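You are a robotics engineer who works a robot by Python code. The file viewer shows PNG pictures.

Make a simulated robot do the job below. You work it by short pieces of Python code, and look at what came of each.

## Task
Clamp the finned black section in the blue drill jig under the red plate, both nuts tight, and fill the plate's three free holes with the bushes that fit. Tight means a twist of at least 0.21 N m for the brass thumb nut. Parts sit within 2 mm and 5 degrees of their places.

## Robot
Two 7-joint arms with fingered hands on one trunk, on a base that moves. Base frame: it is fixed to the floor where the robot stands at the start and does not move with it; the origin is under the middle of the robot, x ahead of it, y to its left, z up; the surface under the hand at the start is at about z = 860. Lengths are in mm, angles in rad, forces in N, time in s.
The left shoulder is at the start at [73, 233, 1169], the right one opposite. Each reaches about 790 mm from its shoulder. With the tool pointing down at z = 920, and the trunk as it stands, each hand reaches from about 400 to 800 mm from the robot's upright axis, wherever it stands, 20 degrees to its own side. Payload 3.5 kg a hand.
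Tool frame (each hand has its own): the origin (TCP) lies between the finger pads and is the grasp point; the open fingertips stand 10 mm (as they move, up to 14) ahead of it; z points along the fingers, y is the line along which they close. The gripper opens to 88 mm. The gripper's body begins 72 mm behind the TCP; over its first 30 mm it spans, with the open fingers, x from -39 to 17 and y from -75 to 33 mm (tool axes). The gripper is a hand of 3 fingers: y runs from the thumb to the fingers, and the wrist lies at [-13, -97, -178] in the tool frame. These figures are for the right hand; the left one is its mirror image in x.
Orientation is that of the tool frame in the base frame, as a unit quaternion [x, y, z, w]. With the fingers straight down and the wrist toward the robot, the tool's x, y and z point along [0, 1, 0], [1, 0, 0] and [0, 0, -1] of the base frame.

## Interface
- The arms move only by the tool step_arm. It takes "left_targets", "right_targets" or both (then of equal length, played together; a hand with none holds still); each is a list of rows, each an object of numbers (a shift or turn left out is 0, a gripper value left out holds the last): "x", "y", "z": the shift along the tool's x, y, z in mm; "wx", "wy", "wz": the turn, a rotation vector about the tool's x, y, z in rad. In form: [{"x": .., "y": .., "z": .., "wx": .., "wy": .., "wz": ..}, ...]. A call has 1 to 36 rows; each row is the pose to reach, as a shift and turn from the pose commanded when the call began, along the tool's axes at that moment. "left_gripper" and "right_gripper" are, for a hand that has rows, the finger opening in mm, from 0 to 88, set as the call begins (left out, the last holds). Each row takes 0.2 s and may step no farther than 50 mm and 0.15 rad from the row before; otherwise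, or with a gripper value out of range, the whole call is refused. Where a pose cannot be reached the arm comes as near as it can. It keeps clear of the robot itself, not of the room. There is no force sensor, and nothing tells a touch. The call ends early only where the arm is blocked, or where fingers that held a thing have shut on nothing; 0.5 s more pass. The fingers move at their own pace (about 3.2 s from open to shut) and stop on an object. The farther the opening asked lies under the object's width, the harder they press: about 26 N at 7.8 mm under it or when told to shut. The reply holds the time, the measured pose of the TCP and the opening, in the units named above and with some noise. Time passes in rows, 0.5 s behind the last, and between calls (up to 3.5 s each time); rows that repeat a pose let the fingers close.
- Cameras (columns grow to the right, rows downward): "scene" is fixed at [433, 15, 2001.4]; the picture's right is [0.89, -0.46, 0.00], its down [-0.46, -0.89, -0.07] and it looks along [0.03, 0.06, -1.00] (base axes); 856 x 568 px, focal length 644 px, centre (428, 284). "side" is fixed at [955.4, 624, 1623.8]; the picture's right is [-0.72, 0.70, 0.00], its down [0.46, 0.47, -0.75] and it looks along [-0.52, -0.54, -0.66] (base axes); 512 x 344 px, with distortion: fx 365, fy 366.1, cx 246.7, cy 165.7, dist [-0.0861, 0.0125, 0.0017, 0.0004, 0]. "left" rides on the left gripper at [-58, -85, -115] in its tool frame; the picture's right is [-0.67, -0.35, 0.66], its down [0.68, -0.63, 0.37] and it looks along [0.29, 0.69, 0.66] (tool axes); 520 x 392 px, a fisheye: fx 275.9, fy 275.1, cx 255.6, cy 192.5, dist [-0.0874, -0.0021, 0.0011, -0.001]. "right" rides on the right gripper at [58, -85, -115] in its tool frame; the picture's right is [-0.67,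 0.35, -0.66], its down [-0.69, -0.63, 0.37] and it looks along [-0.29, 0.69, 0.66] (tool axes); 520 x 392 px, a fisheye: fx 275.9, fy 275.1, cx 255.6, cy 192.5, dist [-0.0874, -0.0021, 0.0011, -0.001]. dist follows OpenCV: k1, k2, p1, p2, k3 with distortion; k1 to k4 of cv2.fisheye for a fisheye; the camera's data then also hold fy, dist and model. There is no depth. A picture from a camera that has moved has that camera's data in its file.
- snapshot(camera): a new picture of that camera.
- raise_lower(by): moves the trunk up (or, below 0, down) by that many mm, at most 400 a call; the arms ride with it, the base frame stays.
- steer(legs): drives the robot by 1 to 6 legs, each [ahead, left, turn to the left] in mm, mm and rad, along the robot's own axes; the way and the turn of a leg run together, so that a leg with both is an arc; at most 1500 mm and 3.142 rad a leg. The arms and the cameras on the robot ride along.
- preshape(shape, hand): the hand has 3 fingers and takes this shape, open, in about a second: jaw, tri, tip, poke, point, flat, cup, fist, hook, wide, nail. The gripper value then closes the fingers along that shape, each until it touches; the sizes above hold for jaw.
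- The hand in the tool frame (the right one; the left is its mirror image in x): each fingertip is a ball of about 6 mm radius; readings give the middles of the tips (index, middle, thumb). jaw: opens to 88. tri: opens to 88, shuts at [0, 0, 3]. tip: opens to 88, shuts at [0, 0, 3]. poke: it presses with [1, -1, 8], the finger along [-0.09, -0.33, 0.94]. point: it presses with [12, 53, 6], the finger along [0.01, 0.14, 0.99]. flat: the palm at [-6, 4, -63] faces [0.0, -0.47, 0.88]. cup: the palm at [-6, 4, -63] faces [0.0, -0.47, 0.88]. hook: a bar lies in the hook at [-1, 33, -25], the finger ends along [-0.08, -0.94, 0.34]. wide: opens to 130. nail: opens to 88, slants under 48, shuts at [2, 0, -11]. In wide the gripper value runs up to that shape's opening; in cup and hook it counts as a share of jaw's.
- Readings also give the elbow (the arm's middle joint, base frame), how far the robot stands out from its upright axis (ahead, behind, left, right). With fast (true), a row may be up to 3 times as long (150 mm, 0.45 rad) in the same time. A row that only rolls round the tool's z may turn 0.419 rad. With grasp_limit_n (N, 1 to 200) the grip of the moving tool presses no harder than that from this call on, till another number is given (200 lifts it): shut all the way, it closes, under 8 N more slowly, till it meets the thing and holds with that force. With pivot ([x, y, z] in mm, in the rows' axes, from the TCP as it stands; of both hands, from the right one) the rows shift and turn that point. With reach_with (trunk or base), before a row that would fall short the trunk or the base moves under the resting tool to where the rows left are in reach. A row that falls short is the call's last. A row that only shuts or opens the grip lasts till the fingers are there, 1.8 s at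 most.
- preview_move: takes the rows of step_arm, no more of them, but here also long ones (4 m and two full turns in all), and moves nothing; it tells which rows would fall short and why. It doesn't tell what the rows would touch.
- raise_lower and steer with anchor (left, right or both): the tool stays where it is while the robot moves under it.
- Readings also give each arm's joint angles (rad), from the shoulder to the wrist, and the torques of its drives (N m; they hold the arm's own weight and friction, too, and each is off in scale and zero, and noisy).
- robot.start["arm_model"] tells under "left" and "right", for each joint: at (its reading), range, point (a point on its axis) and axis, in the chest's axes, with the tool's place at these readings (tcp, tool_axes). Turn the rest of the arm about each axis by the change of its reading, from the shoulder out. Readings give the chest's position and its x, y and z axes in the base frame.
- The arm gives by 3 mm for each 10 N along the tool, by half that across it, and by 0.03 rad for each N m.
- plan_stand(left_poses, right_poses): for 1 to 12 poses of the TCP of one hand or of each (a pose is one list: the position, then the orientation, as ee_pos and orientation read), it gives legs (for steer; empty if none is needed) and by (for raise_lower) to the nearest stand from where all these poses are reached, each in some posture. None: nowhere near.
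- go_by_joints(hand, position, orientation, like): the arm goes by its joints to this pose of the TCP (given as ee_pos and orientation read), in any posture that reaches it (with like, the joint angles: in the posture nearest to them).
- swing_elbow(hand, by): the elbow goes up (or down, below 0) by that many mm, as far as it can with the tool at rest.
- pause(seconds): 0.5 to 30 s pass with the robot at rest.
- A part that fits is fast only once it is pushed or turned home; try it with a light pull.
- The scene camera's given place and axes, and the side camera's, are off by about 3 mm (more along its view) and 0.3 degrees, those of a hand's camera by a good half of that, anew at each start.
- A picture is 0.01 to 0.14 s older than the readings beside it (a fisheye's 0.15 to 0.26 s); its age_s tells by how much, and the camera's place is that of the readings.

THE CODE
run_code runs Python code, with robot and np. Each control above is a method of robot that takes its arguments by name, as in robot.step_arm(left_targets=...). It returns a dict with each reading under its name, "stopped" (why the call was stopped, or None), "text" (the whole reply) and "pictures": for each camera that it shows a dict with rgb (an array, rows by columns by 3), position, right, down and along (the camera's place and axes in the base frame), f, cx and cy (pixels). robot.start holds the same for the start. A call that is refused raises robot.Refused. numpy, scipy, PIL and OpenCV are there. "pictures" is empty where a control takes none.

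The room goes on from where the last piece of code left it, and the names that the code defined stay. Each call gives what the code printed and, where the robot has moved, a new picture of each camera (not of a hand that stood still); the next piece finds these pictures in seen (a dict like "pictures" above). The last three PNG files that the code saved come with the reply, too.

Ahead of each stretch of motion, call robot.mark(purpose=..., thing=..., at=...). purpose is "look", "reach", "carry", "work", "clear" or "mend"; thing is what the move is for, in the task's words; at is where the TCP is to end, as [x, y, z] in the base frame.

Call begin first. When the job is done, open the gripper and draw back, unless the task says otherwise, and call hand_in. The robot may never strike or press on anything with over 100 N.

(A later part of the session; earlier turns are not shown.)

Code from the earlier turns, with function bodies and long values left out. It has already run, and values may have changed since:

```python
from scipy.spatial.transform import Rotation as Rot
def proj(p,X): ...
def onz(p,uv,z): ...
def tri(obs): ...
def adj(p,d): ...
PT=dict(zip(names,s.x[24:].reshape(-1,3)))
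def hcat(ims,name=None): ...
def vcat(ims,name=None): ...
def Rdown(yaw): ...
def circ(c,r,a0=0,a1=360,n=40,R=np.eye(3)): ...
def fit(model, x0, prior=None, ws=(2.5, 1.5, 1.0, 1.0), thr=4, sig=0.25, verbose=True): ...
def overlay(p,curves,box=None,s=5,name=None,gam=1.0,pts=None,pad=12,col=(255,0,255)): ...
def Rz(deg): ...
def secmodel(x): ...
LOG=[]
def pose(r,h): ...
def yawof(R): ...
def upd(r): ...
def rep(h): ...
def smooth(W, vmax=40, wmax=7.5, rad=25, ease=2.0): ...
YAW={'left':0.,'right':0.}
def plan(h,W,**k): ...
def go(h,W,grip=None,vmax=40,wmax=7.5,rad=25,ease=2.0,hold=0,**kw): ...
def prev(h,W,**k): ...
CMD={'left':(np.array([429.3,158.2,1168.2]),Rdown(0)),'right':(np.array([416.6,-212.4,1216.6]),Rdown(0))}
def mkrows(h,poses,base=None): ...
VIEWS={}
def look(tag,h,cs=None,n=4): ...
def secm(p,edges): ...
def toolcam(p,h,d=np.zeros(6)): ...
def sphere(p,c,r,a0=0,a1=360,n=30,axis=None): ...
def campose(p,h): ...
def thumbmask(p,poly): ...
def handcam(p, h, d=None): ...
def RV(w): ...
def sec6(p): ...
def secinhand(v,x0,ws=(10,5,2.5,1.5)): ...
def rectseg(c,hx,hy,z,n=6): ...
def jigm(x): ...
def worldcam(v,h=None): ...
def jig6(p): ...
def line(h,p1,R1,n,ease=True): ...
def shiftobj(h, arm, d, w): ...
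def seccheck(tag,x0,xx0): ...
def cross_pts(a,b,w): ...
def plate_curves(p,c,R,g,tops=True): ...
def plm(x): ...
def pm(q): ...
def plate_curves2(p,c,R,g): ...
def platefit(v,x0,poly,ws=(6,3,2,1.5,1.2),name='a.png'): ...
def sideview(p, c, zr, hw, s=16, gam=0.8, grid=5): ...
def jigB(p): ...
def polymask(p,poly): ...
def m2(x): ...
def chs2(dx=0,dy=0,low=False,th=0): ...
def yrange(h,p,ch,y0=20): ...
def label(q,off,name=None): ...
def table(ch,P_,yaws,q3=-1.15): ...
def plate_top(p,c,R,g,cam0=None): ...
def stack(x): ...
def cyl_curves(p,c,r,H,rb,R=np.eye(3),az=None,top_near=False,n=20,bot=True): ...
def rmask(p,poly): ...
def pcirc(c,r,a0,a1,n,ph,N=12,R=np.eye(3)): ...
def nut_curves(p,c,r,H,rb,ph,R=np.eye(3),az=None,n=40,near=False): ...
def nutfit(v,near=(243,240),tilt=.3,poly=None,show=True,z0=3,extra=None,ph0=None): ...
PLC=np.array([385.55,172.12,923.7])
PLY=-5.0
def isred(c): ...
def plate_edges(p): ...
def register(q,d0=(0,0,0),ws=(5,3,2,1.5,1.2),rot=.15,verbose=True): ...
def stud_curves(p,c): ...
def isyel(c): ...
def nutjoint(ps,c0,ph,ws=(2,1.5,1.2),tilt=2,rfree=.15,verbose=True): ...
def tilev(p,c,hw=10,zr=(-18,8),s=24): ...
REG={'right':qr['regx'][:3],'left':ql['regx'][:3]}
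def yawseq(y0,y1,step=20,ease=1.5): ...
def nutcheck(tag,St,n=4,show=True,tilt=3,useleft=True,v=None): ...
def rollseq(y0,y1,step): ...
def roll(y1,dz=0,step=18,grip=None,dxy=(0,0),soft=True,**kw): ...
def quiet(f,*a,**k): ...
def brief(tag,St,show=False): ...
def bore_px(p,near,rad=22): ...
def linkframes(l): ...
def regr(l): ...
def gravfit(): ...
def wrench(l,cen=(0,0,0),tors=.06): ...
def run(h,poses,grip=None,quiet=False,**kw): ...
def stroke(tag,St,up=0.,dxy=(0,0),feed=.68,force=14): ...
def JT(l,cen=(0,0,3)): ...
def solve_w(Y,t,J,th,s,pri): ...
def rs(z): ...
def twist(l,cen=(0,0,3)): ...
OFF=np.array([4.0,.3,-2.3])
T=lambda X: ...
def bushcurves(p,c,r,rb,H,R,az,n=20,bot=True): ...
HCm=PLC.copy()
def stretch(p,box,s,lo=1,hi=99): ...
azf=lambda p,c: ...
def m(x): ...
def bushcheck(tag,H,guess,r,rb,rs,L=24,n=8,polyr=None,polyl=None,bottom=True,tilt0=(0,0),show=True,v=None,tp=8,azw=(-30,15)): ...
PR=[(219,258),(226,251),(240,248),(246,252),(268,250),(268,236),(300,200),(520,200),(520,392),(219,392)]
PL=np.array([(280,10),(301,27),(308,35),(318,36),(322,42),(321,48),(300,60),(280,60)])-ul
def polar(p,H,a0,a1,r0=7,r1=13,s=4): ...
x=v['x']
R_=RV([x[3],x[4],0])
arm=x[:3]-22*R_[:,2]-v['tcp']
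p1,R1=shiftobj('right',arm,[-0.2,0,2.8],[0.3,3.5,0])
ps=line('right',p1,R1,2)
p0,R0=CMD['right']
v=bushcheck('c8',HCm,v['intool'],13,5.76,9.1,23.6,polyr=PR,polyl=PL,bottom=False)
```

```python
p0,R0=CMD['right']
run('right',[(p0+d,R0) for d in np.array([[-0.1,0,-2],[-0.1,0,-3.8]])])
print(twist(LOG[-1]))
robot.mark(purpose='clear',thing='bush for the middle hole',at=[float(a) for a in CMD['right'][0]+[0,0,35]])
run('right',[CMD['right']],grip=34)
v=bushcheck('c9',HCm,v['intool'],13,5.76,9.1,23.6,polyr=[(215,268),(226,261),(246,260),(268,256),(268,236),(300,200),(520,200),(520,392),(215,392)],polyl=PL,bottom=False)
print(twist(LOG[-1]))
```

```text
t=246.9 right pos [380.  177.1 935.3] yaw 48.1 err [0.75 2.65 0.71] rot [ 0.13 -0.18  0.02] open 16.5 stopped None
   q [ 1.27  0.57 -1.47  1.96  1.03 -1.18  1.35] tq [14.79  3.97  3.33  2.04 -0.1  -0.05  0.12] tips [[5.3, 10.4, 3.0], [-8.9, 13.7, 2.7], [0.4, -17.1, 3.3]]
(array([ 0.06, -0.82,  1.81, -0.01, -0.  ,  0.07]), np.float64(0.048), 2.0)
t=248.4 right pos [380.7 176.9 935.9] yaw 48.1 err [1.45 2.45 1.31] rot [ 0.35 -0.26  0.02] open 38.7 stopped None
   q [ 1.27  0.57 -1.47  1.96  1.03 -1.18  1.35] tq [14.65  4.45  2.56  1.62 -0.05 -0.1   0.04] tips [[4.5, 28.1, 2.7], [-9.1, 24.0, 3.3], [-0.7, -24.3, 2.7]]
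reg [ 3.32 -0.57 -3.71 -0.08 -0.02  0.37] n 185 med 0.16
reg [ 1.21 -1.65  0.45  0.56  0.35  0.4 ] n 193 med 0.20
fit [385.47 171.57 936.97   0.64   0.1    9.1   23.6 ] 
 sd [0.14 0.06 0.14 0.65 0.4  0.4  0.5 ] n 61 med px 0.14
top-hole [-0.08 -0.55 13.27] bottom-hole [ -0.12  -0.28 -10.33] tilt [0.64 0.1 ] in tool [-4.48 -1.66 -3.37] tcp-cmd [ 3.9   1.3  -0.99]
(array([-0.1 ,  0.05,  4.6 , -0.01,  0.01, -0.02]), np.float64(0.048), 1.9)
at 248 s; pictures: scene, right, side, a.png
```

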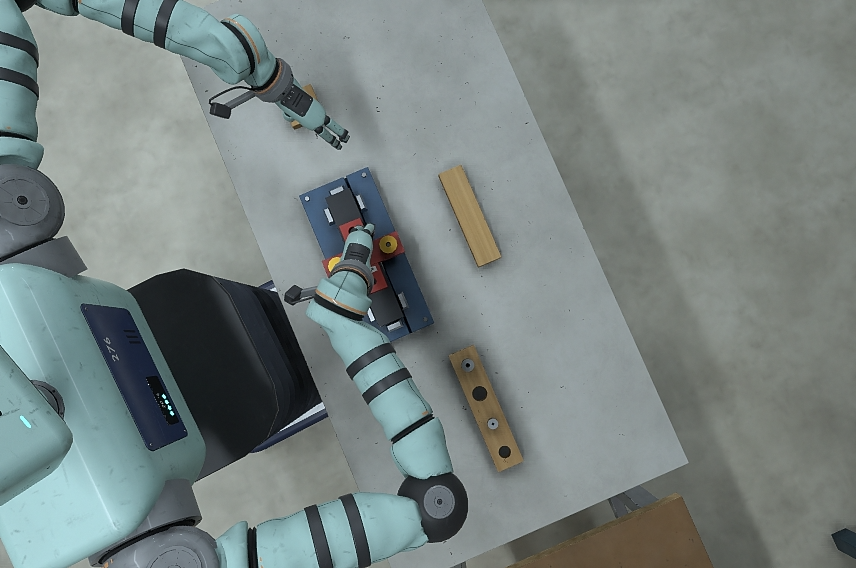

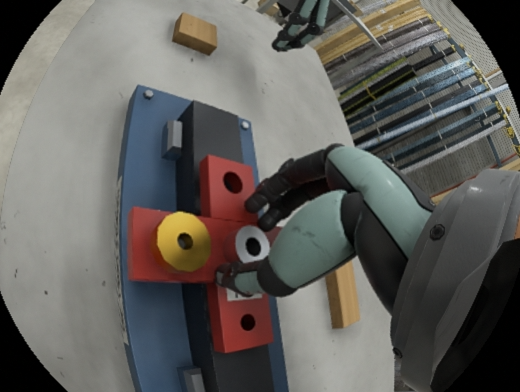

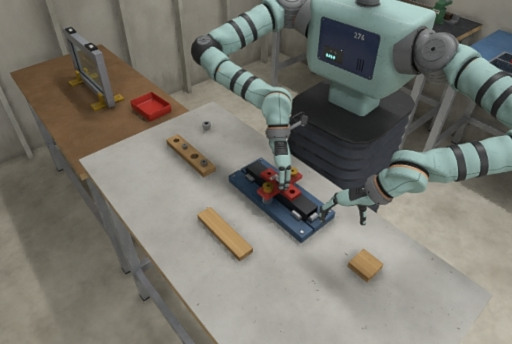

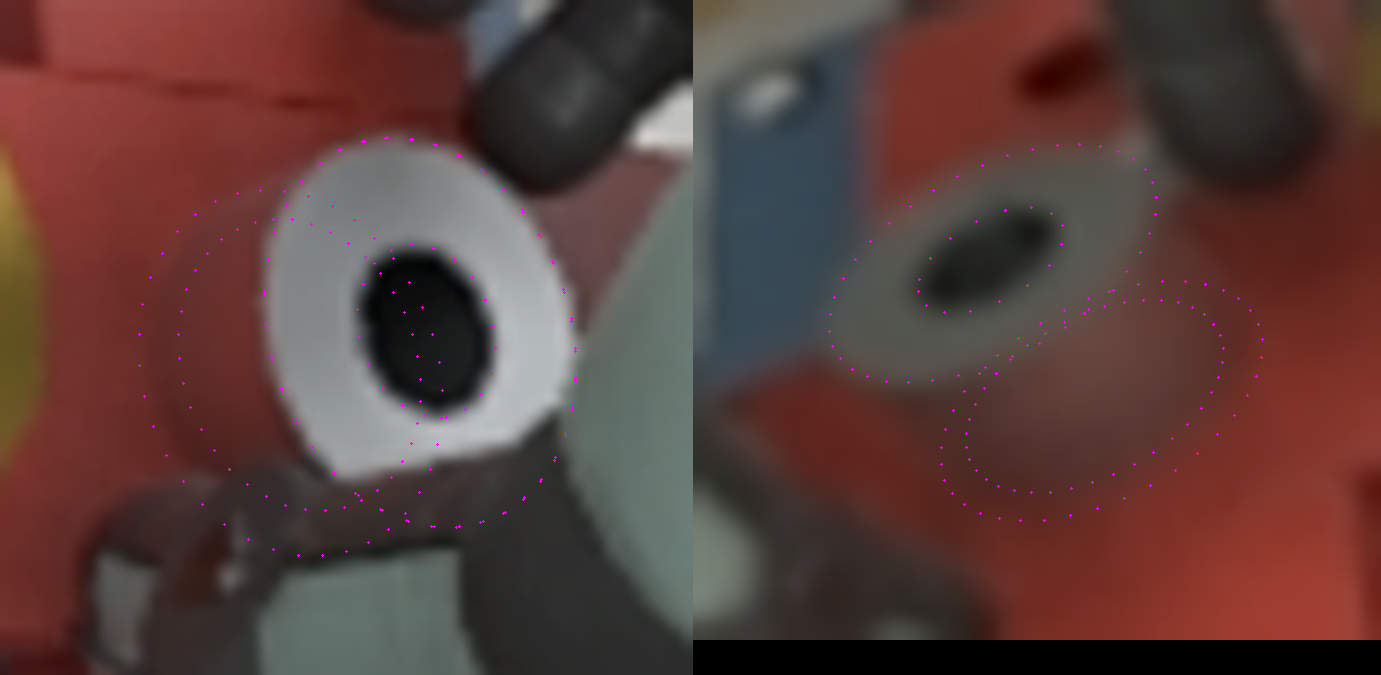

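```python
def go2(h,W,grip=None,hold=0,Rend=np.eye(3),**k):
    D=Rot.from_matrix(CMD[h][1]@Rdown(YAW[h]).T).as_rotvec(); E=Rot.from_matrix(Rend).as_rotvec()
    ps=plan(h,W,**{**dict(vmax=40,wmax=7.5,rad=25,ease=2.0),**k}); n=len(ps)
    ps=[(p,Rot.from_rotvec(D*(1-(i+1)/n)+E*(i+1)/n).as_matrix()@R) for i,(p,R) in enumerate(ps)]; ps+=[ps[-1]]*hold
    r=run(h,ps,grip); YAW[h]=W[-1][1]; return r
BY=42
GA=PT['bushA']+np.array([0,-1,0])-Rdown(BY)@np.array([-3,-0.7,-1.0])-OFF
p0=CMD['right'][0]
W=[(p0+[0,0,38],48),(np.r_[p0[0]+15,p0[1]-70,970],47),(GA+[0,0,60],BY),(GA+[0,0,26],BY)]
print(GA); prev('right',W)
print(np.array([p for p,R in plan('right',W,vmax=40,wmax=7.5,rad=15,ease=2.0)]))
```

```text
[453.89 -71.5  892.39]
10 rows: every row is in reach
[[379.25 174.45 944.56]
 [380.9  166.73 971.17]
 [389.24 127.82 970.86]
 [399.37  89.33 968.49]
 [412.12  51.71 964.72]
 [424.88  14.09 960.96]
 [437.63 -23.54 957.19]
 [450.36 -61.11 953.09]
 [453.89 -71.5  928.37]
 [453.89 -71.5  918.39]]
at 248 s; pictures: scene, side
```

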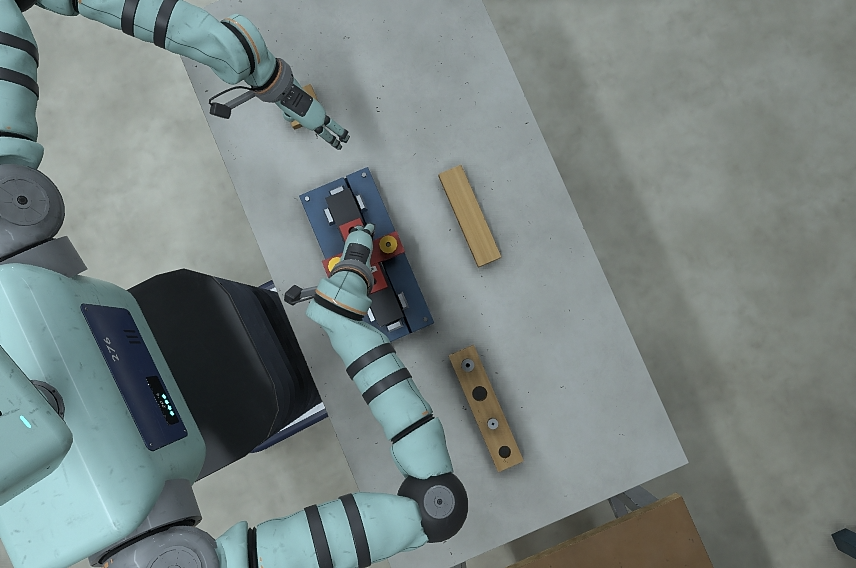

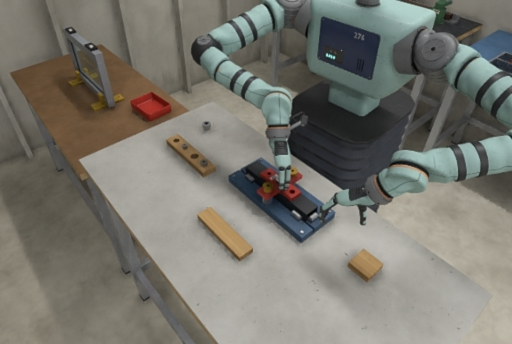

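```python
robot.mark(purpose='reach',thing='bush for the left hole',at=[float(a) for a in GA])
go2('right',W,hold=1,vmax=32,rad=15)
v=look('a1','right',['right'],6); q=worldcam(v,'right'); pt,Rt=campose(v['right'],'right')
c0=pt+Rt@np.array([-3,-.7,25])
overlay(q,[circ(c0,10.85),circ(c0,3.5),circ(c0-[0,0,13],10.85)],s=8,name='a.png',gam=.8,pad=35); print(proj(q,c0))
```

```text
t=252.1 right pos [453.5 -69.9 917.3] yaw 41.8 err [-0.39  1.6  -1.09] rot [ 0.1  -0.05 -0.16] open 33.9 stopped None
   q [ 1.1   1.22 -1.46  1.94  1.15 -0.62  0.67] tq [14.35  7.62  3.88  1.31 -0.09  0.21  0.1 ] tips [[4.8, 23.3, 4.0], [-8.5, 23.3, 3.9], [-0.1, -24.1, 3.1]]
[223.82 253.35]
at 252 s; pictures: scene, right, side, a.png
```

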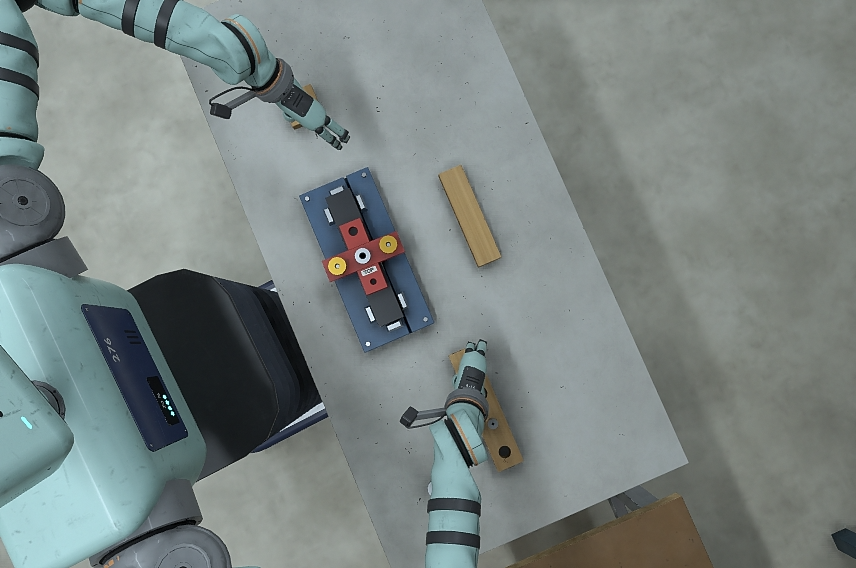

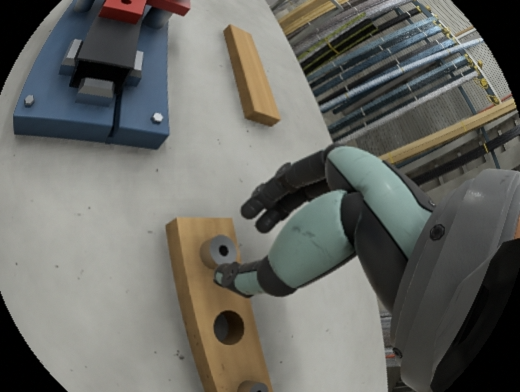

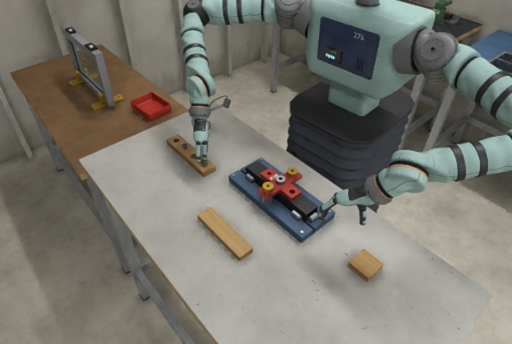

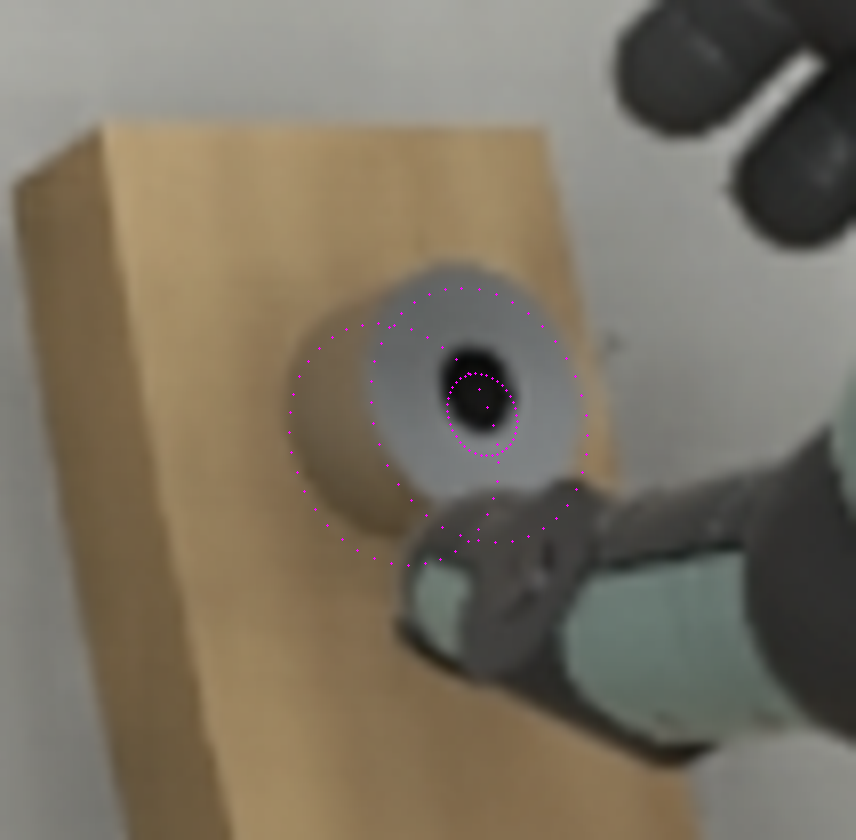

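```python
thumbmask(q,[(212,272),(218,262),(240,260),(262,254),(275,225),(300,200),(520,200),(520,392),(212,392)])
c0=onz(q,(223.2,250.2),pt[2]-25)-pt; az=azf(q,pt+c0)
m=lambda x:bushcurves(q,pt+x[:3],x[3],x[4],x[5],np.eye(3),az)
for pr in ([9,9,.01,2,2,2],[9,9,9,.01,2,2]):
    x=fit(m,np.r_[c0,11,3.7,13],prior=pr,thr=2.5); print(Rt.T@x[:3])
overlay(q,[X for _,X in m(x)],s=12,name='a.png',gam=.8)
```

```text
fit [  1.63  -0.56 -25.    10.88   3.67  12.97] 
 sd [0.05 0.04 0.01 0.05 0.05 0.16] n 74 med px 0.09
[-1.51  0.81 25.  ]
fit [  2.79  -0.41 -26.51  11.     3.71  13.1 ] 
 sd [0.47 0.09 0.61 0.01 0.05 0.2 ] n 74 med px 0.09
[-2.17  1.76 26.51]
at 252 s; pictures: a.png
```

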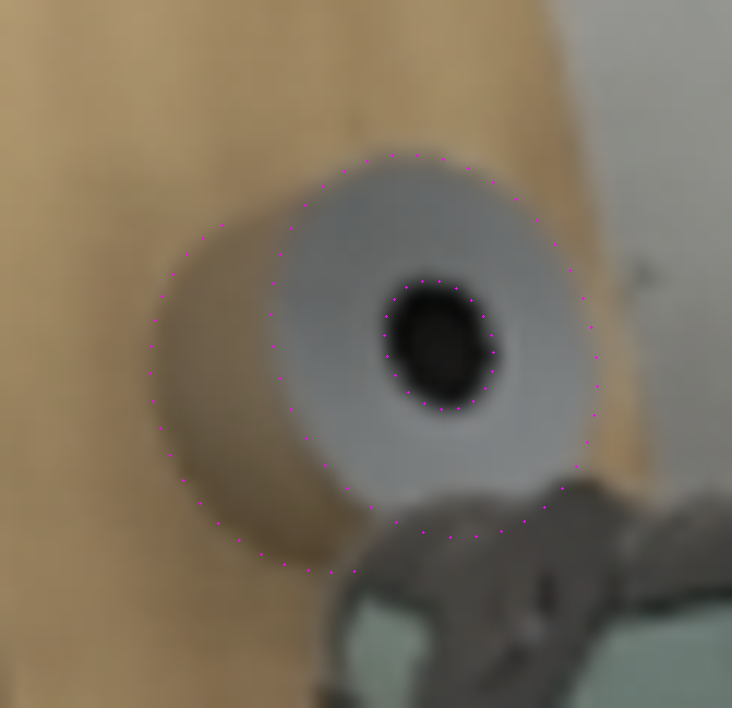

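```python
p=CMD['right'][0]+Rdown(BY)@np.array([1.0,1.6,26.3])
go('right',[(p,BY)],vmax=14)
run('right',[CMD['right']],grip=0,grasp_limit_n=9)
v=look('a2','right',['right'],6); q=worldcam(v,'right'); pt,Rt=campose(v['right'],'right')
c0=pt+Rt@np.array([-3.5,-.8,-2.5])
overlay(q,[circ(c0,10.85),circ(c0,3.7),circ(c0-[0,0,13],10.85)],s=9,name='a.png',gam=.8,box=(205,205,295,285)); print(proj(q,c0)); print(twist(LOG[-1]))
```

```text
t=253.2 right pos [455.1 -68.2 893.4] yaw 41.8 err [0.69 1.49 1.31] rot [ 0.1  -0.05 -0.16] open 33.9 stopped None
   q [ 1.05  1.17 -1.46  1.89  1.09 -0.59  0.67] tq [14.11  7.54  4.15  1.57 -0.16  0.2   0.13] tips [[4.8, 23.3, 4.0], [-8.5, 23.3, 3.9], [-0.1, -24.1, 3.1]]
t=254.8 right pos [454.7 -68.1 893.4] yaw 41.8 err [0.29 1.59 1.31] rot [ 0.1  -0.05 -0.16] open 13.3 stopped None
   q [ 1.05  1.17 -1.46  1.89  1.09 -0.59  0.67] tq [15.9   7.79  4.02  1.04 -0.22  0.32  0.05] tips [[5.1, 8.6, 2.9], [-9.3, 12.4, 2.5], [0.0, -14.2, 2.0]]
[251.47 244.49]
(array([-0.78,  1.81,  0.87,  0.  ,  0.  , -0.04]), np.float64(0.05), 1.2)
at 255 s; pictures: scene, right, side, a.png
```

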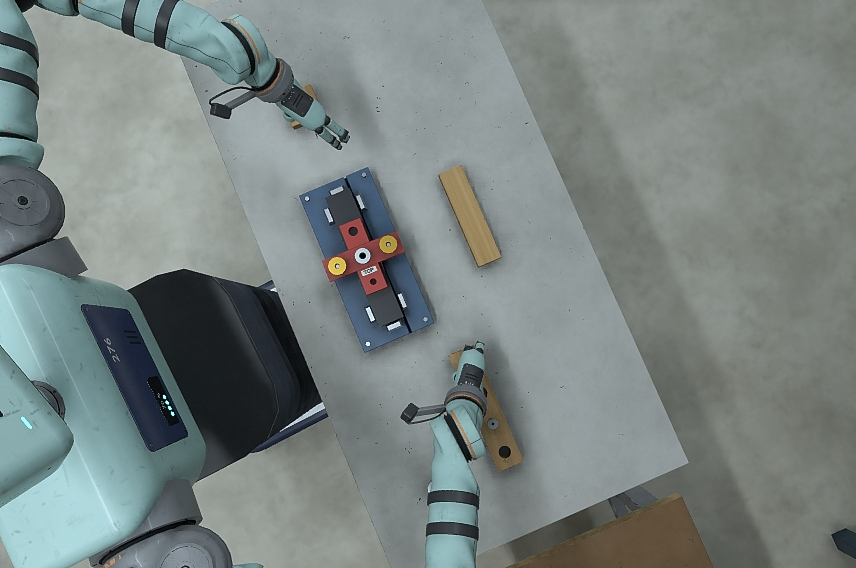

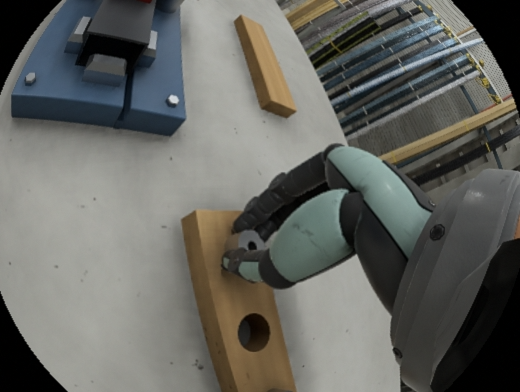

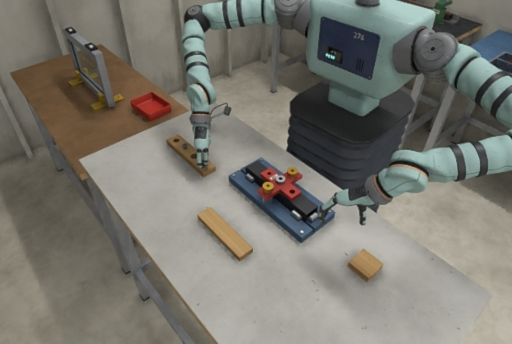

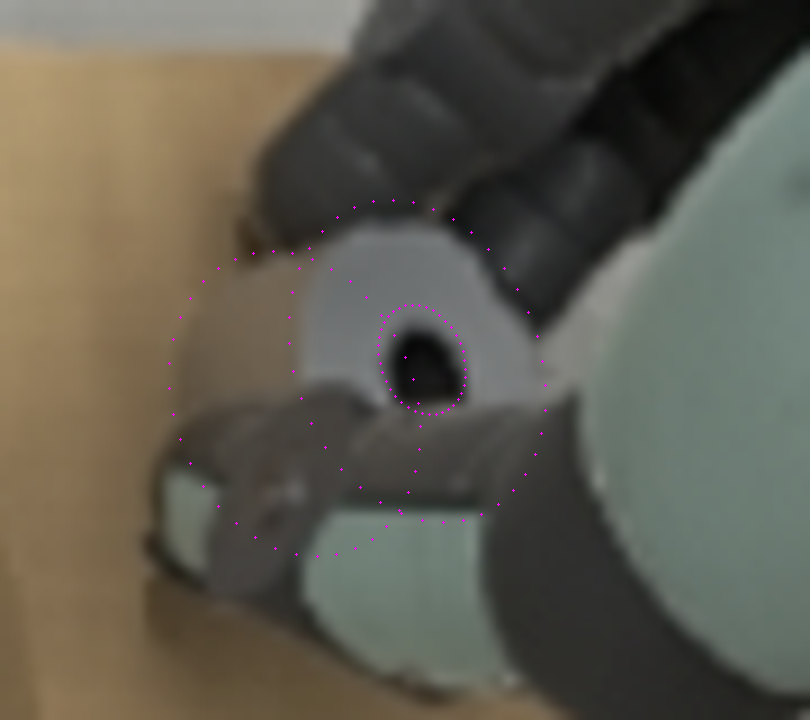

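```python
HA=PLC+Rz(PLY)@np.array([0,46,0.]); print(HA, Rz(PLY))
OFP=np.array([3.9,2.3,-2.0])
tg=HA+[0,0,28.5]-Rdown(BY)@np.array([-4.2,-1.2,-2.7])-OFP
p0=CMD['right'][0]
robot.mark(purpose='carry',thing='bush for the left hole',at=[float(a) for a in tg])
first=[(p0+[0,0,z],Rdown(BY)) for z in (3,8,15)]
save=CMD['right']; CMD['right']=first[-1]
W=[(p0+[0,0,55],BY),(np.r_[p0[0]-20,p0[1]+70,975],BY),(np.r_[tg[0],tg[1]-4,978],BY),(tg,BY)]
ps=plan('right',W,vmax=34,wmax=7.5,rad=18,ease=1.5); CMD['right']=save
print(np.array([p for p,R in ps]))
assert abs(HA[1]-218)<1
run('right',first+ps+[ps[-1]])
v=look('a3','right',['right','left'],12)
q0=worldcam(v,'right'); qr=register(q0,REG['right'],ws=(7,5,3,2,1.5,1.2)); ql=register(worldcam(v,'left'),REG['left'])
u=proj(ql,HA+[0,0,15]).astype(int); boxl=(u[0]-25,u[1]-25,u[0]+25,u[1]+25); print(boxl)
hcat([stretch(ql,boxl,16,1,95),stretch(qr,(205,215,285,295),10,1,95)],'a.png')
```

```text
[389.56 217.94 923.7 ] [[ 1.    0.09  0.  ]
 [-0.09  1.    0.  ]
 [ 0.    0.    1.  ]]
[[454.41 -69.69 918.41]
 [452.45 -62.82 947.61]
 [444.01 -33.3  961.6 ]
 [435.35  -2.47 972.76]
 [427.34  30.33 975.42]
 [419.57  63.37 975.88]
 [411.79  96.4  976.34]
 [404.01 129.44 976.8 ]
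 [396.24 162.48 977.26]
 [388.46 195.52 977.72]
 [383.74 217.88 962.69]
 [383.74 219.57 951.5 ]]
t=258.3 right pos [384.6 221.5 951. ] yaw 41.9 err [ 0.86  1.93 -0.5 ] rot [ 0.1  -0.05 -0.05] open 13.2 stopped None
   q [ 1.32  0.42 -1.44  1.87  1.04 -1.33  1.54] tq [16.25  2.46  4.04  1.55 -0.44  0.07  0.09] tips [[5.1, 8.6, 2.9], [-9.3, 12.4, 2.5], [-0.3, -14.4, 2.5]]
reg [ 3.16  0.69 -1.82 -0.14  0.04  0.18] n 149 med 0.14
reg [ 3.68 -0.93 -3.28  0.05  0.04  0.  ] n 159 med 0.18
(np.int64(295), np.int64(40), np.int64(345), np.int64(90))
at 258 s; pictures: scene, right, side, a.png
```

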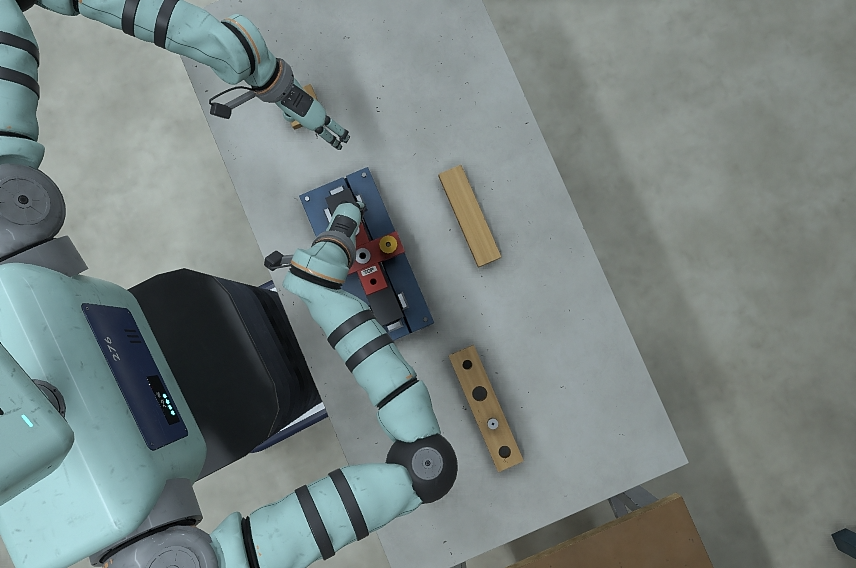

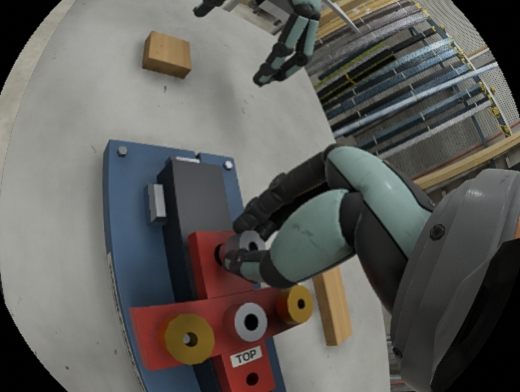

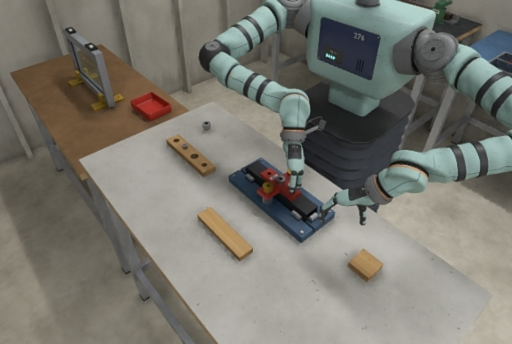

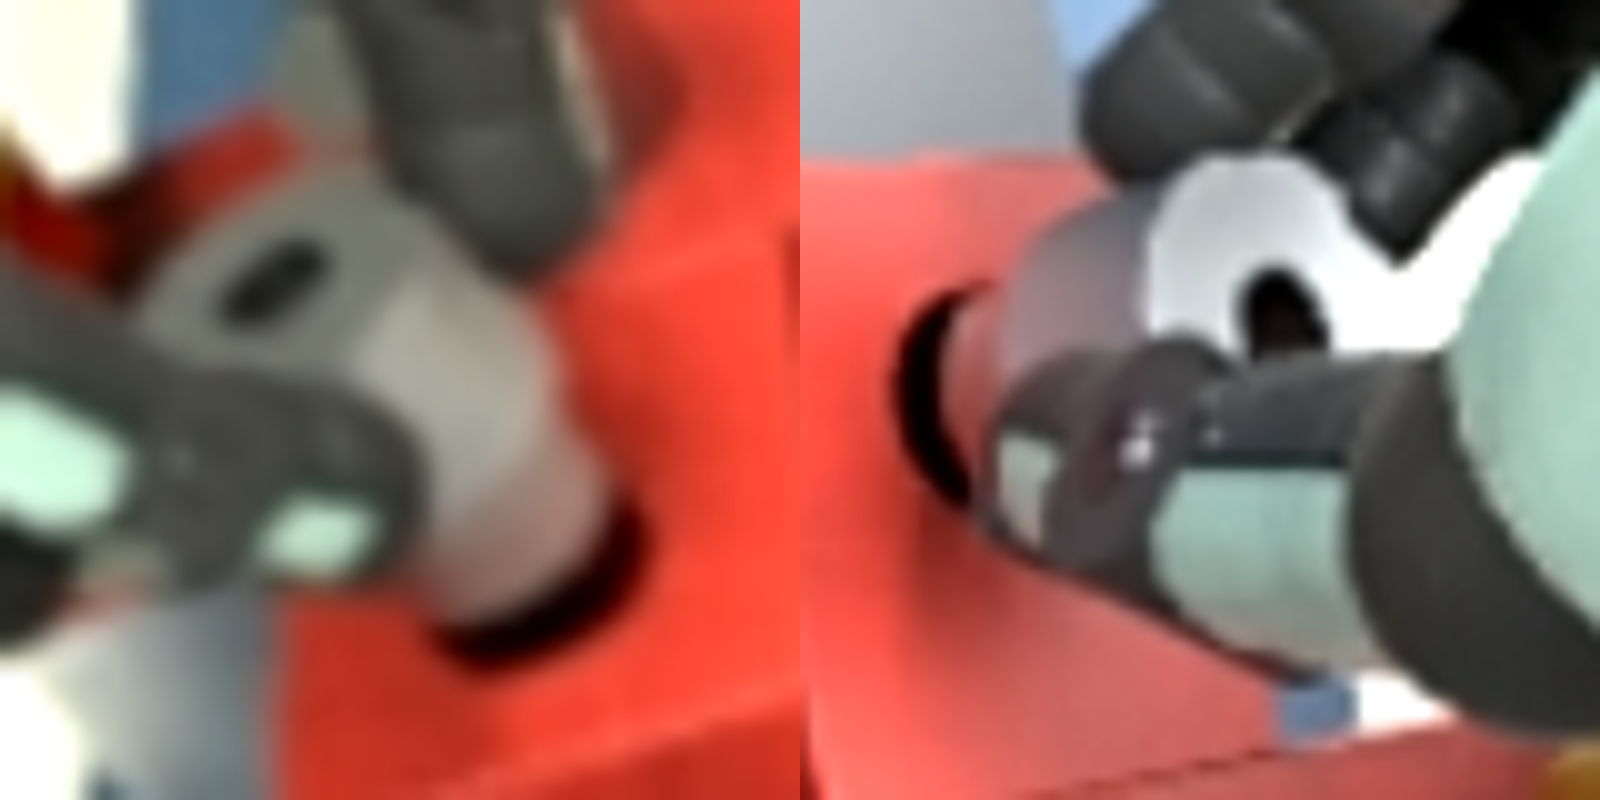

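```python
def bushcheck2(tag,H,rh,guess,r,rb,polyr,polyl,n=10,v=None,bottom=True,L=24,show=True,hole=True,azr_=(-55,25),rim=((-75,-15),)):
    v=v or look(tag,'right',['right','left'],n)
    q0=worldcam(v,'right'); qr=register(q0,REG['right'],ws=(7,5,3,2,1.5,1.2),verbose=False); ql=register(worldcam(v,'left'),REG['left'],verbose=False)
    pt,Rt=campose(v['right'],'right'); D=RV(qr['regx'][3:]); tcp=qr['position']+D@(pt-q0['position']); Rt=D@Rt
    c0=tcp+Rt@np.array(guess,float); azr,azl=azf(qr,c0),azf(ql,c0)
    if hole:
        o=[]
        for p,a0,a1 in ((qr,azr-60,azr+50),(ql,azl-70,azl+70)):
            xh=fit(lambda y:[(p,circ(H+np.r_[y[:2],0],rh,a0,a1,20))],[0,0],prior=[1,1],ws=(1.2,1,.8),verbose=False); print('hole seen at',xh,fit.sd); o.append(adj(p,np.r_[-xh,0,0,0,0]))
        qr,ql=o
    thumbmask(qr,polyr); thumbmask(ql,np.array(polyl)+proj(ql,c0))
    def m(x):
        R=RV([x[3],x[4],0]); c=x[:3]; b=c-x[6]*R[:,2]
        o=[(qr,circ(c,rb,0,345,20,R)),(ql,circ(c,rb,0,345,16,R)),(ql,circ(c,r,azl+130,azl+260,14,R))]+[(qr,circ(c,r,azr+a,azr+b_,10,R)) for a,b_ in rim]
        if bottom: o+=[(ql,circ(b,x[5],azl-65,azl+65,14,R)),(qr,circ(b,x[5],azr+azr_[0],azr+azr_[1],12,R))]
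        return o
    x=fit(m,np.r_[c0,0,0,rh-1.1,L],prior=[9,9,9,8,8,.5,.4],thr=2,ws=(2,1.5,1,.8)); R_=RV([x[3],x[4],0]); c=x[:3]
    print('top-hole',c-H,'bottom-hole',c-x[6]*R_[:,2]-H,'tilt',x[3:5],'in tool',Rt.T@(c-tcp),'tcp-cmd',tcp-v['cmd'][0])
    v.update(qr=qr,ql=ql,tcp=tcp,Rt=Rt,x=x,intool=Rt.T@(c-tcp),bot=c-x[6]*R_[:,2])
    if show: hcat([overlay(p,[X for p2,X in m(x) if p2 is p]+[circ(c-13*R_[:,2],r,azf(p,c)-100,azf(p,c)+100,14,R=R_),circ(H,rh,n=24)],s=s_,gam=.8,pad=pad) for p,s_,pad in ((qr,11,12),(ql,16,6))],'a.png')
    return v
ul=np.array([295+277/16-.5,40+283/16-.5]); ur=np.array([205+485/10-.5,215+320/10-.5])
r_=tri([(ql,ul),(qr,ur)]); print(r_, r_[0]-HA)
pt,Rt=campose(v['right'],'right'); D=RV(qr['regx'][3:]); tcp=qr['position']+D@(pt-q0['position']); g=(D@Rt).T@(r_[0]-tcp); print(g)
PR=[(222,258),(228,250),(243,247),(248,250),(268,248),(268,236),(300,200),(520,200),(520,392),(222,392)]
PL=np.array([(290,52),(304,60),(312,62),(319,64),(322,69),(320,77),(300,85),(285,80)])-ul
v=bushcheck2('a3',HA,7.9,g,10.85,3.7,PR,PL,v=v)
```

```text
(array([390.96, 217.33, 951.18]), [array([-0.2, -0. ]), array([-0.3,  0. ])]) [ 1.4  -0.61 27.48]
[-5.43 -0.5  -1.45]
hole seen at [ 0.04 -0.12] [0.06 0.09]
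hole seen at [ 0.3  -0.45] [0.12 0.11]
fit [391.22 217.15 950.71   0.94   3.96   7.2   23.63] 
 sd [0.1  0.09 0.09 0.47 0.36 0.25 0.25] n 79 med px 0.122
top-hole [ 1.66 -0.8  27.01] bottom-hole [ 0.03 -0.41  3.45] tilt [0.94 3.96] in tool [-5.74 -0.43 -0.98] tcp-cmd [ 3.94  2.12 -1.78]
at 258 s; pictures: a.png
```

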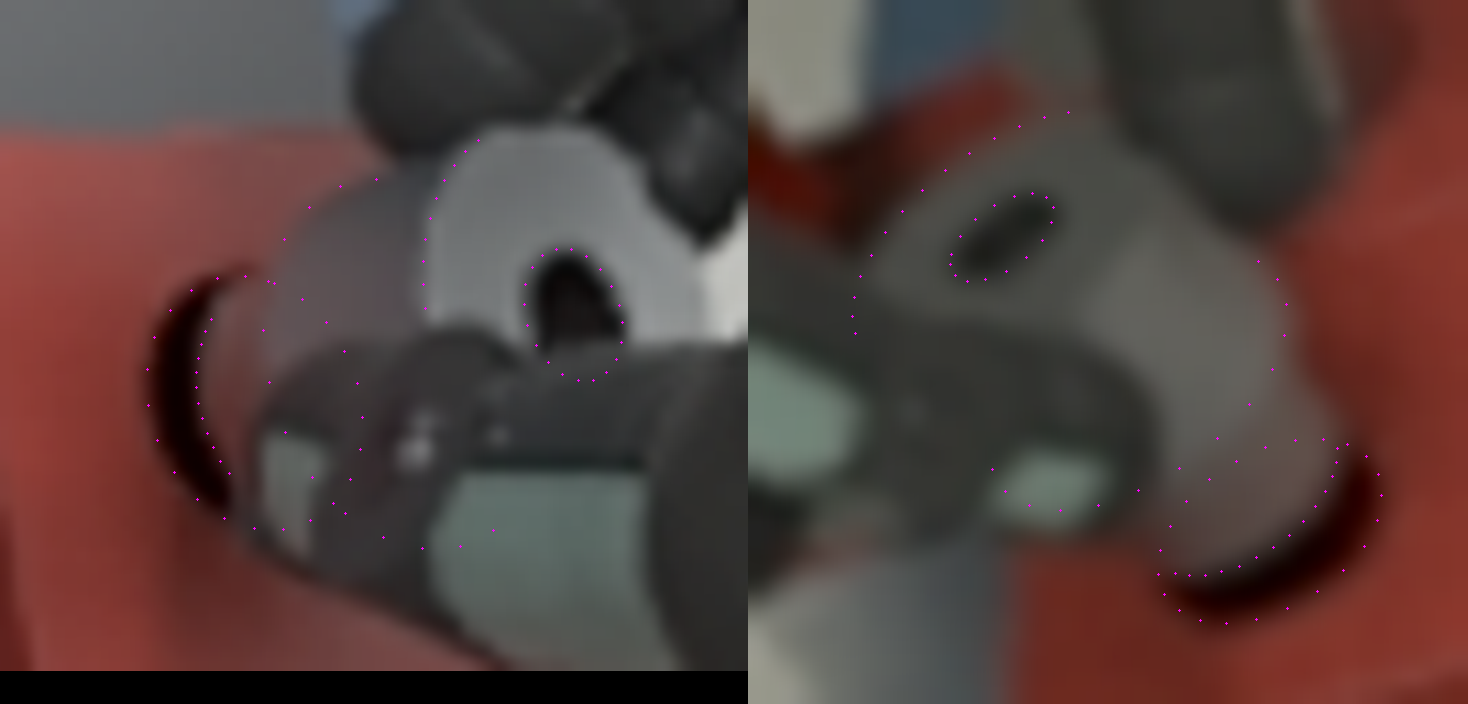

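```python
p1,R1=shiftobj('right',v['bot']-v['tcp'],[0,0.7,-2.4],[-0.9,-3.8,0])
ps=line('right',p1,R1,2); run('right',ps+[ps[-1]])
v=bushcheck2('a4',HA,7.9,v['intool'],10.85,3.7,PR,PL)
print(twist(LOG[-1]))
```

```text
t=260.1 right pos [382.  222.2 947.5] yaw 42.0 err [-0.25  1.58 -1.36] rot [ 0.04  0.17 -0.05] open 13.2 stopped None
   q [ 1.32  0.4  -1.48  1.9   0.98 -1.38  1.6 ] tq [17.01  3.36  4.45  2.03 -0.35  0.03  0.08] tips [[5.1, 8.6, 2.9], [-9.3, 12.4, 2.5], [-0.3, -14.4, 2.5]]
hole seen at [-0.35 -0.07] [0.06 0.13]
hole seen at [-0.04  0.6 ] [0.14 0.13]
fit [389.15 217.54 948.39   0.81  -1.68   8.35  24.31] 
 sd [0.11 0.08 0.09 0.46 0.43 0.27 0.28] n 81 med px 0.149
top-hole [-0.41 -0.4  24.69] bottom-hole [ 0.3  -0.06  0.4 ] tilt [ 0.81 -1.68] in tool [-5.96 -0.58 -1.47] tcp-cmd [ 3.43  1.7  -2.25]
(array([-0.2 , -0.44, -1.6 ,  0.  ,  0.01, -0.09]), np.float64(0.048), 1.3)
at 260 s; pictures: scene, right, side, a.png
```

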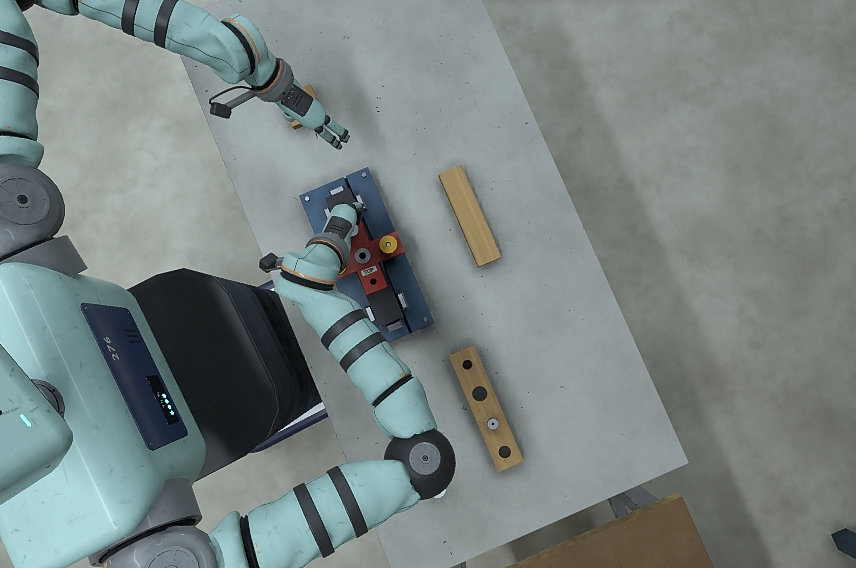

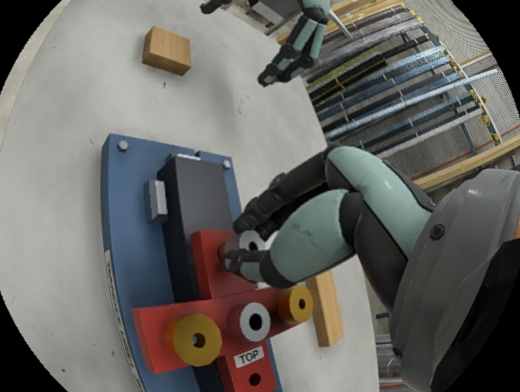

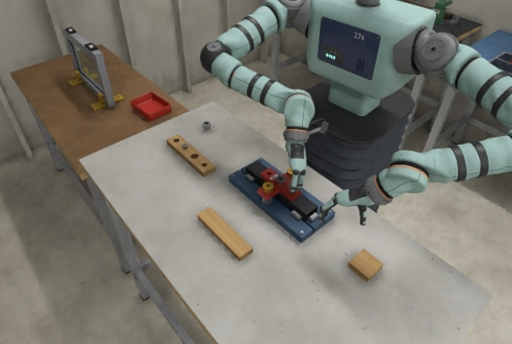

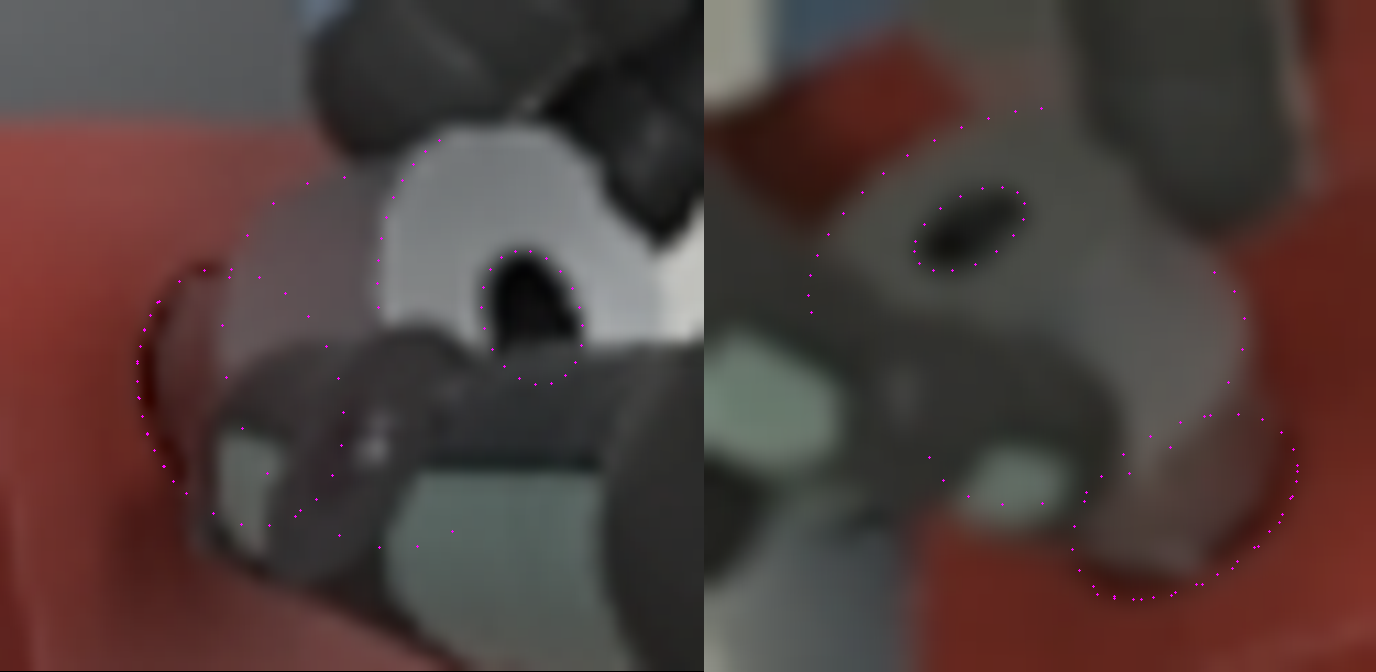

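```python
p0,R0=CMD['right']
run('right',[(p0+d,R0) for d in np.array([[0.1,0.25,-1.2],[0.1,0.25,-3],[0.1,0.25,-5],[0.1,0.25,-5]])])
v=bushcheck2('a5',HA+[0.15,-0.2,0],7.9,v['intool'],10.85,3.7,PR,PL,bottom=False,hole=False)
print(twist(LOG[-1]))
```

```text
t=260.9 right pos [382.4 223.8 944.1] yaw 42.1 err [0.05 2.93 0.24] rot [-0.01  0.06  0.05] open 13.6 stopped None
   q [ 1.32  0.4  -1.48  1.89  0.97 -1.38  1.59] tq [14.82  3.78  2.85  0.83 -0.22 -0.34 -0.06] tips [[5.1, 8.6, 2.9], [-9.3, 12.4, 2.5], [-0.3, -14.4, 2.5]]
fit [389.35 218.47 946.    -2.39  -0.75   6.8   24.  ] 
 sd [0.15 0.1  0.13 0.95 0.71 0.5  0.4 ] n 54 med px 0.163
top-hole [-0.36  0.73 22.3 ] bottom-hole [-0.05 -0.27 -1.67] tilt [-2.39 -0.75] in tool [-5.81 -0.27 -1.32] tcp-cmd [3.39 2.06 0.52]
(array([-1.48,  1.36,  5.07,  0.  ,  0.  , -0.19]), np.float64(0.048), 0.6)
at 261 s; pictures: scene, right, side, a.png
```

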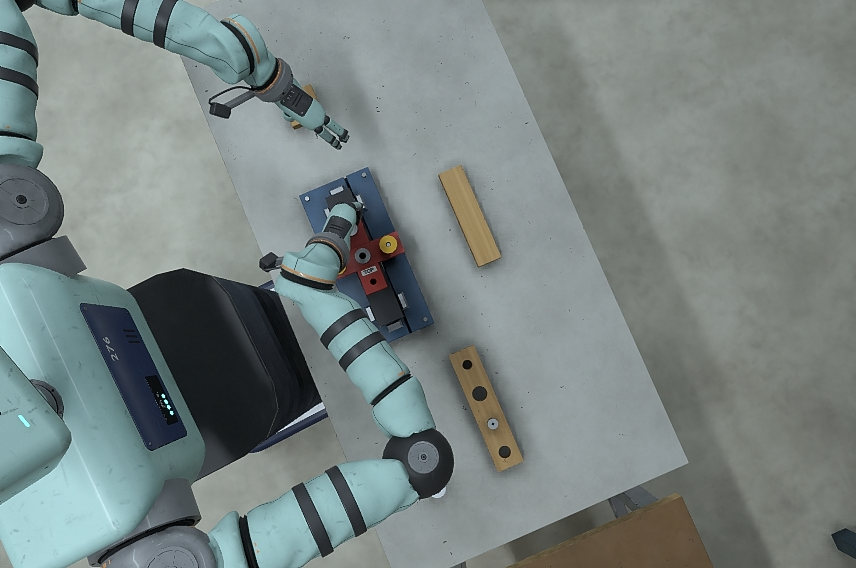

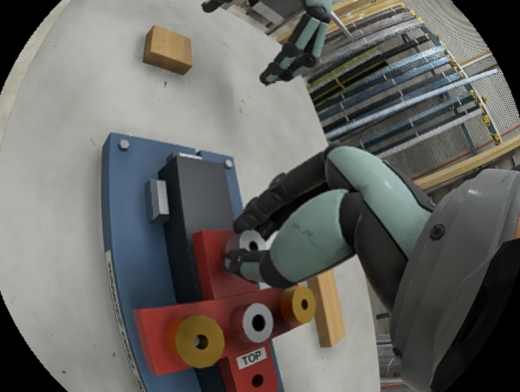

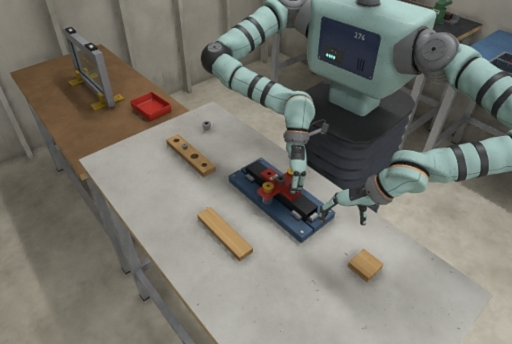

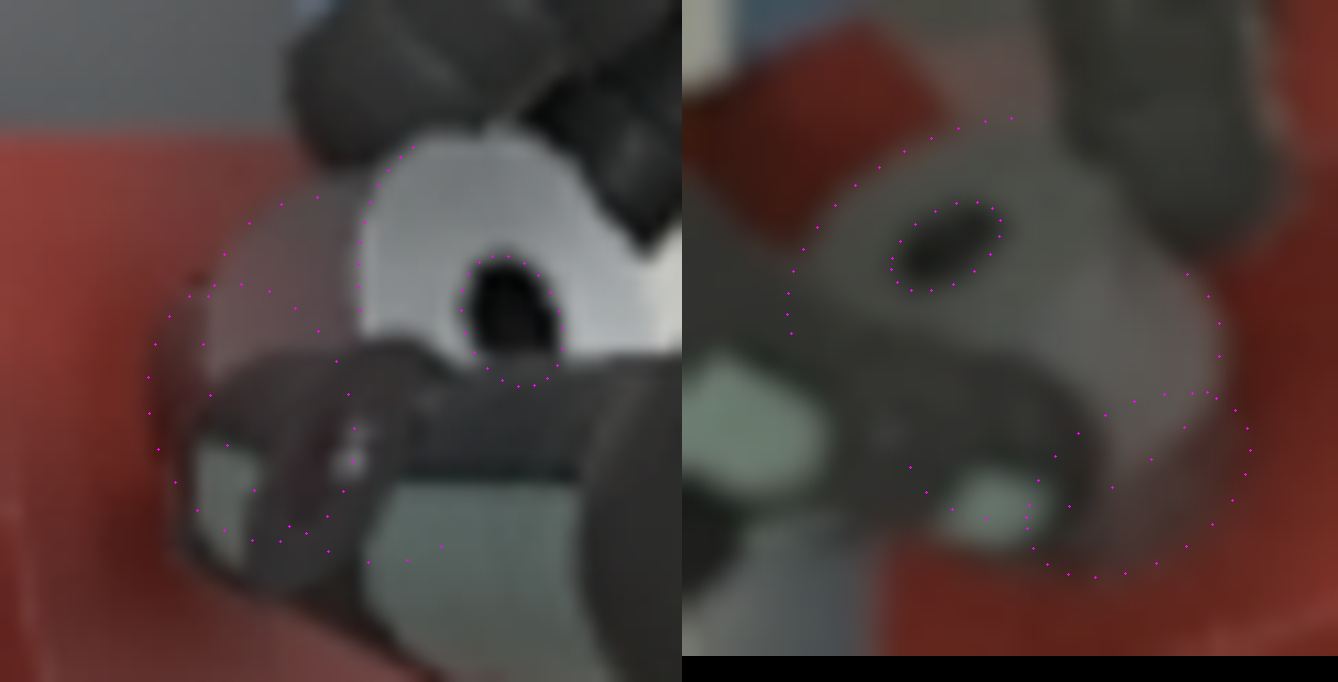

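```python
v=bushcheck2('a5',HA+[0.15,-0.2,0],7.9,v['intool'],10.85,3.7,PR,PL,bottom=False,hole=False,n=20,show=False)
for t in ('a3','a4'):
    bushcheck2(t,HA+[0.15,-0.2,0],7.9,v['intool'],10.85,3.7,PR,PL,bottom=False,hole=False,v=dict(VIEWS[t]),show=False)
u=proj(v['ql'],HA+[0,0,7]).astype(int); boxl=(u[0]-16,u[1]-16,u[0]+16,u[1]+16)
vcat([hcat([stretch(VIEWS[t]['ql'],boxl,15,1,97) for t in ('a3','a4','a5')],None),hcat([stretch(VIEWS[t]['qr'],(210,228,250,268),12,1,90) for t in ('a3','a4','a5')],None)],'a.png')
```

```text
fit [389.36 218.46 945.99  -2.4   -0.76   6.8   24.  ] 
 sd [0.15 0.1  0.13 0.94 0.73 0.5  0.4 ] n 54 med px 0.177
top-hole [-0.35  0.72 22.29] bottom-hole [-0.03 -0.29 -1.69] tilt [-2.4  -0.76] in tool [-5.82 -0.28 -1.31] tcp-cmd [3.4  2.06 0.51]
fit [391.29 216.91 950.78   0.35   3.2    6.8   24.  ] 
 sd [0.11 0.09 0.1  0.75 0.68 0.5  0.4 ] n 55 med px 0.116
top-hole [ 1.58 -0.83 27.08] bottom-hole [ 0.24 -0.69  3.12] tilt [0.35 3.2 ] in tool [-5.96 -0.53 -1.05] tcp-cmd [ 3.94  2.12 -1.78]
fit [389.43 217.55 947.83  -1.11  -0.98   6.8   24.  ] 
 sd [0.16 0.09 0.13 1.04 0.78 0.5  0.4 ] n 54 med px 0.146
top-hole [-0.28 -0.2  24.13] bottom-hole [ 0.13 -0.67  0.13] tilt [-1.11 -0.98] in tool [-6.12 -0.39 -0.89] tcp-cmd [ 3.43  1.7  -2.25]
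at 261 s; pictures: a.png
```

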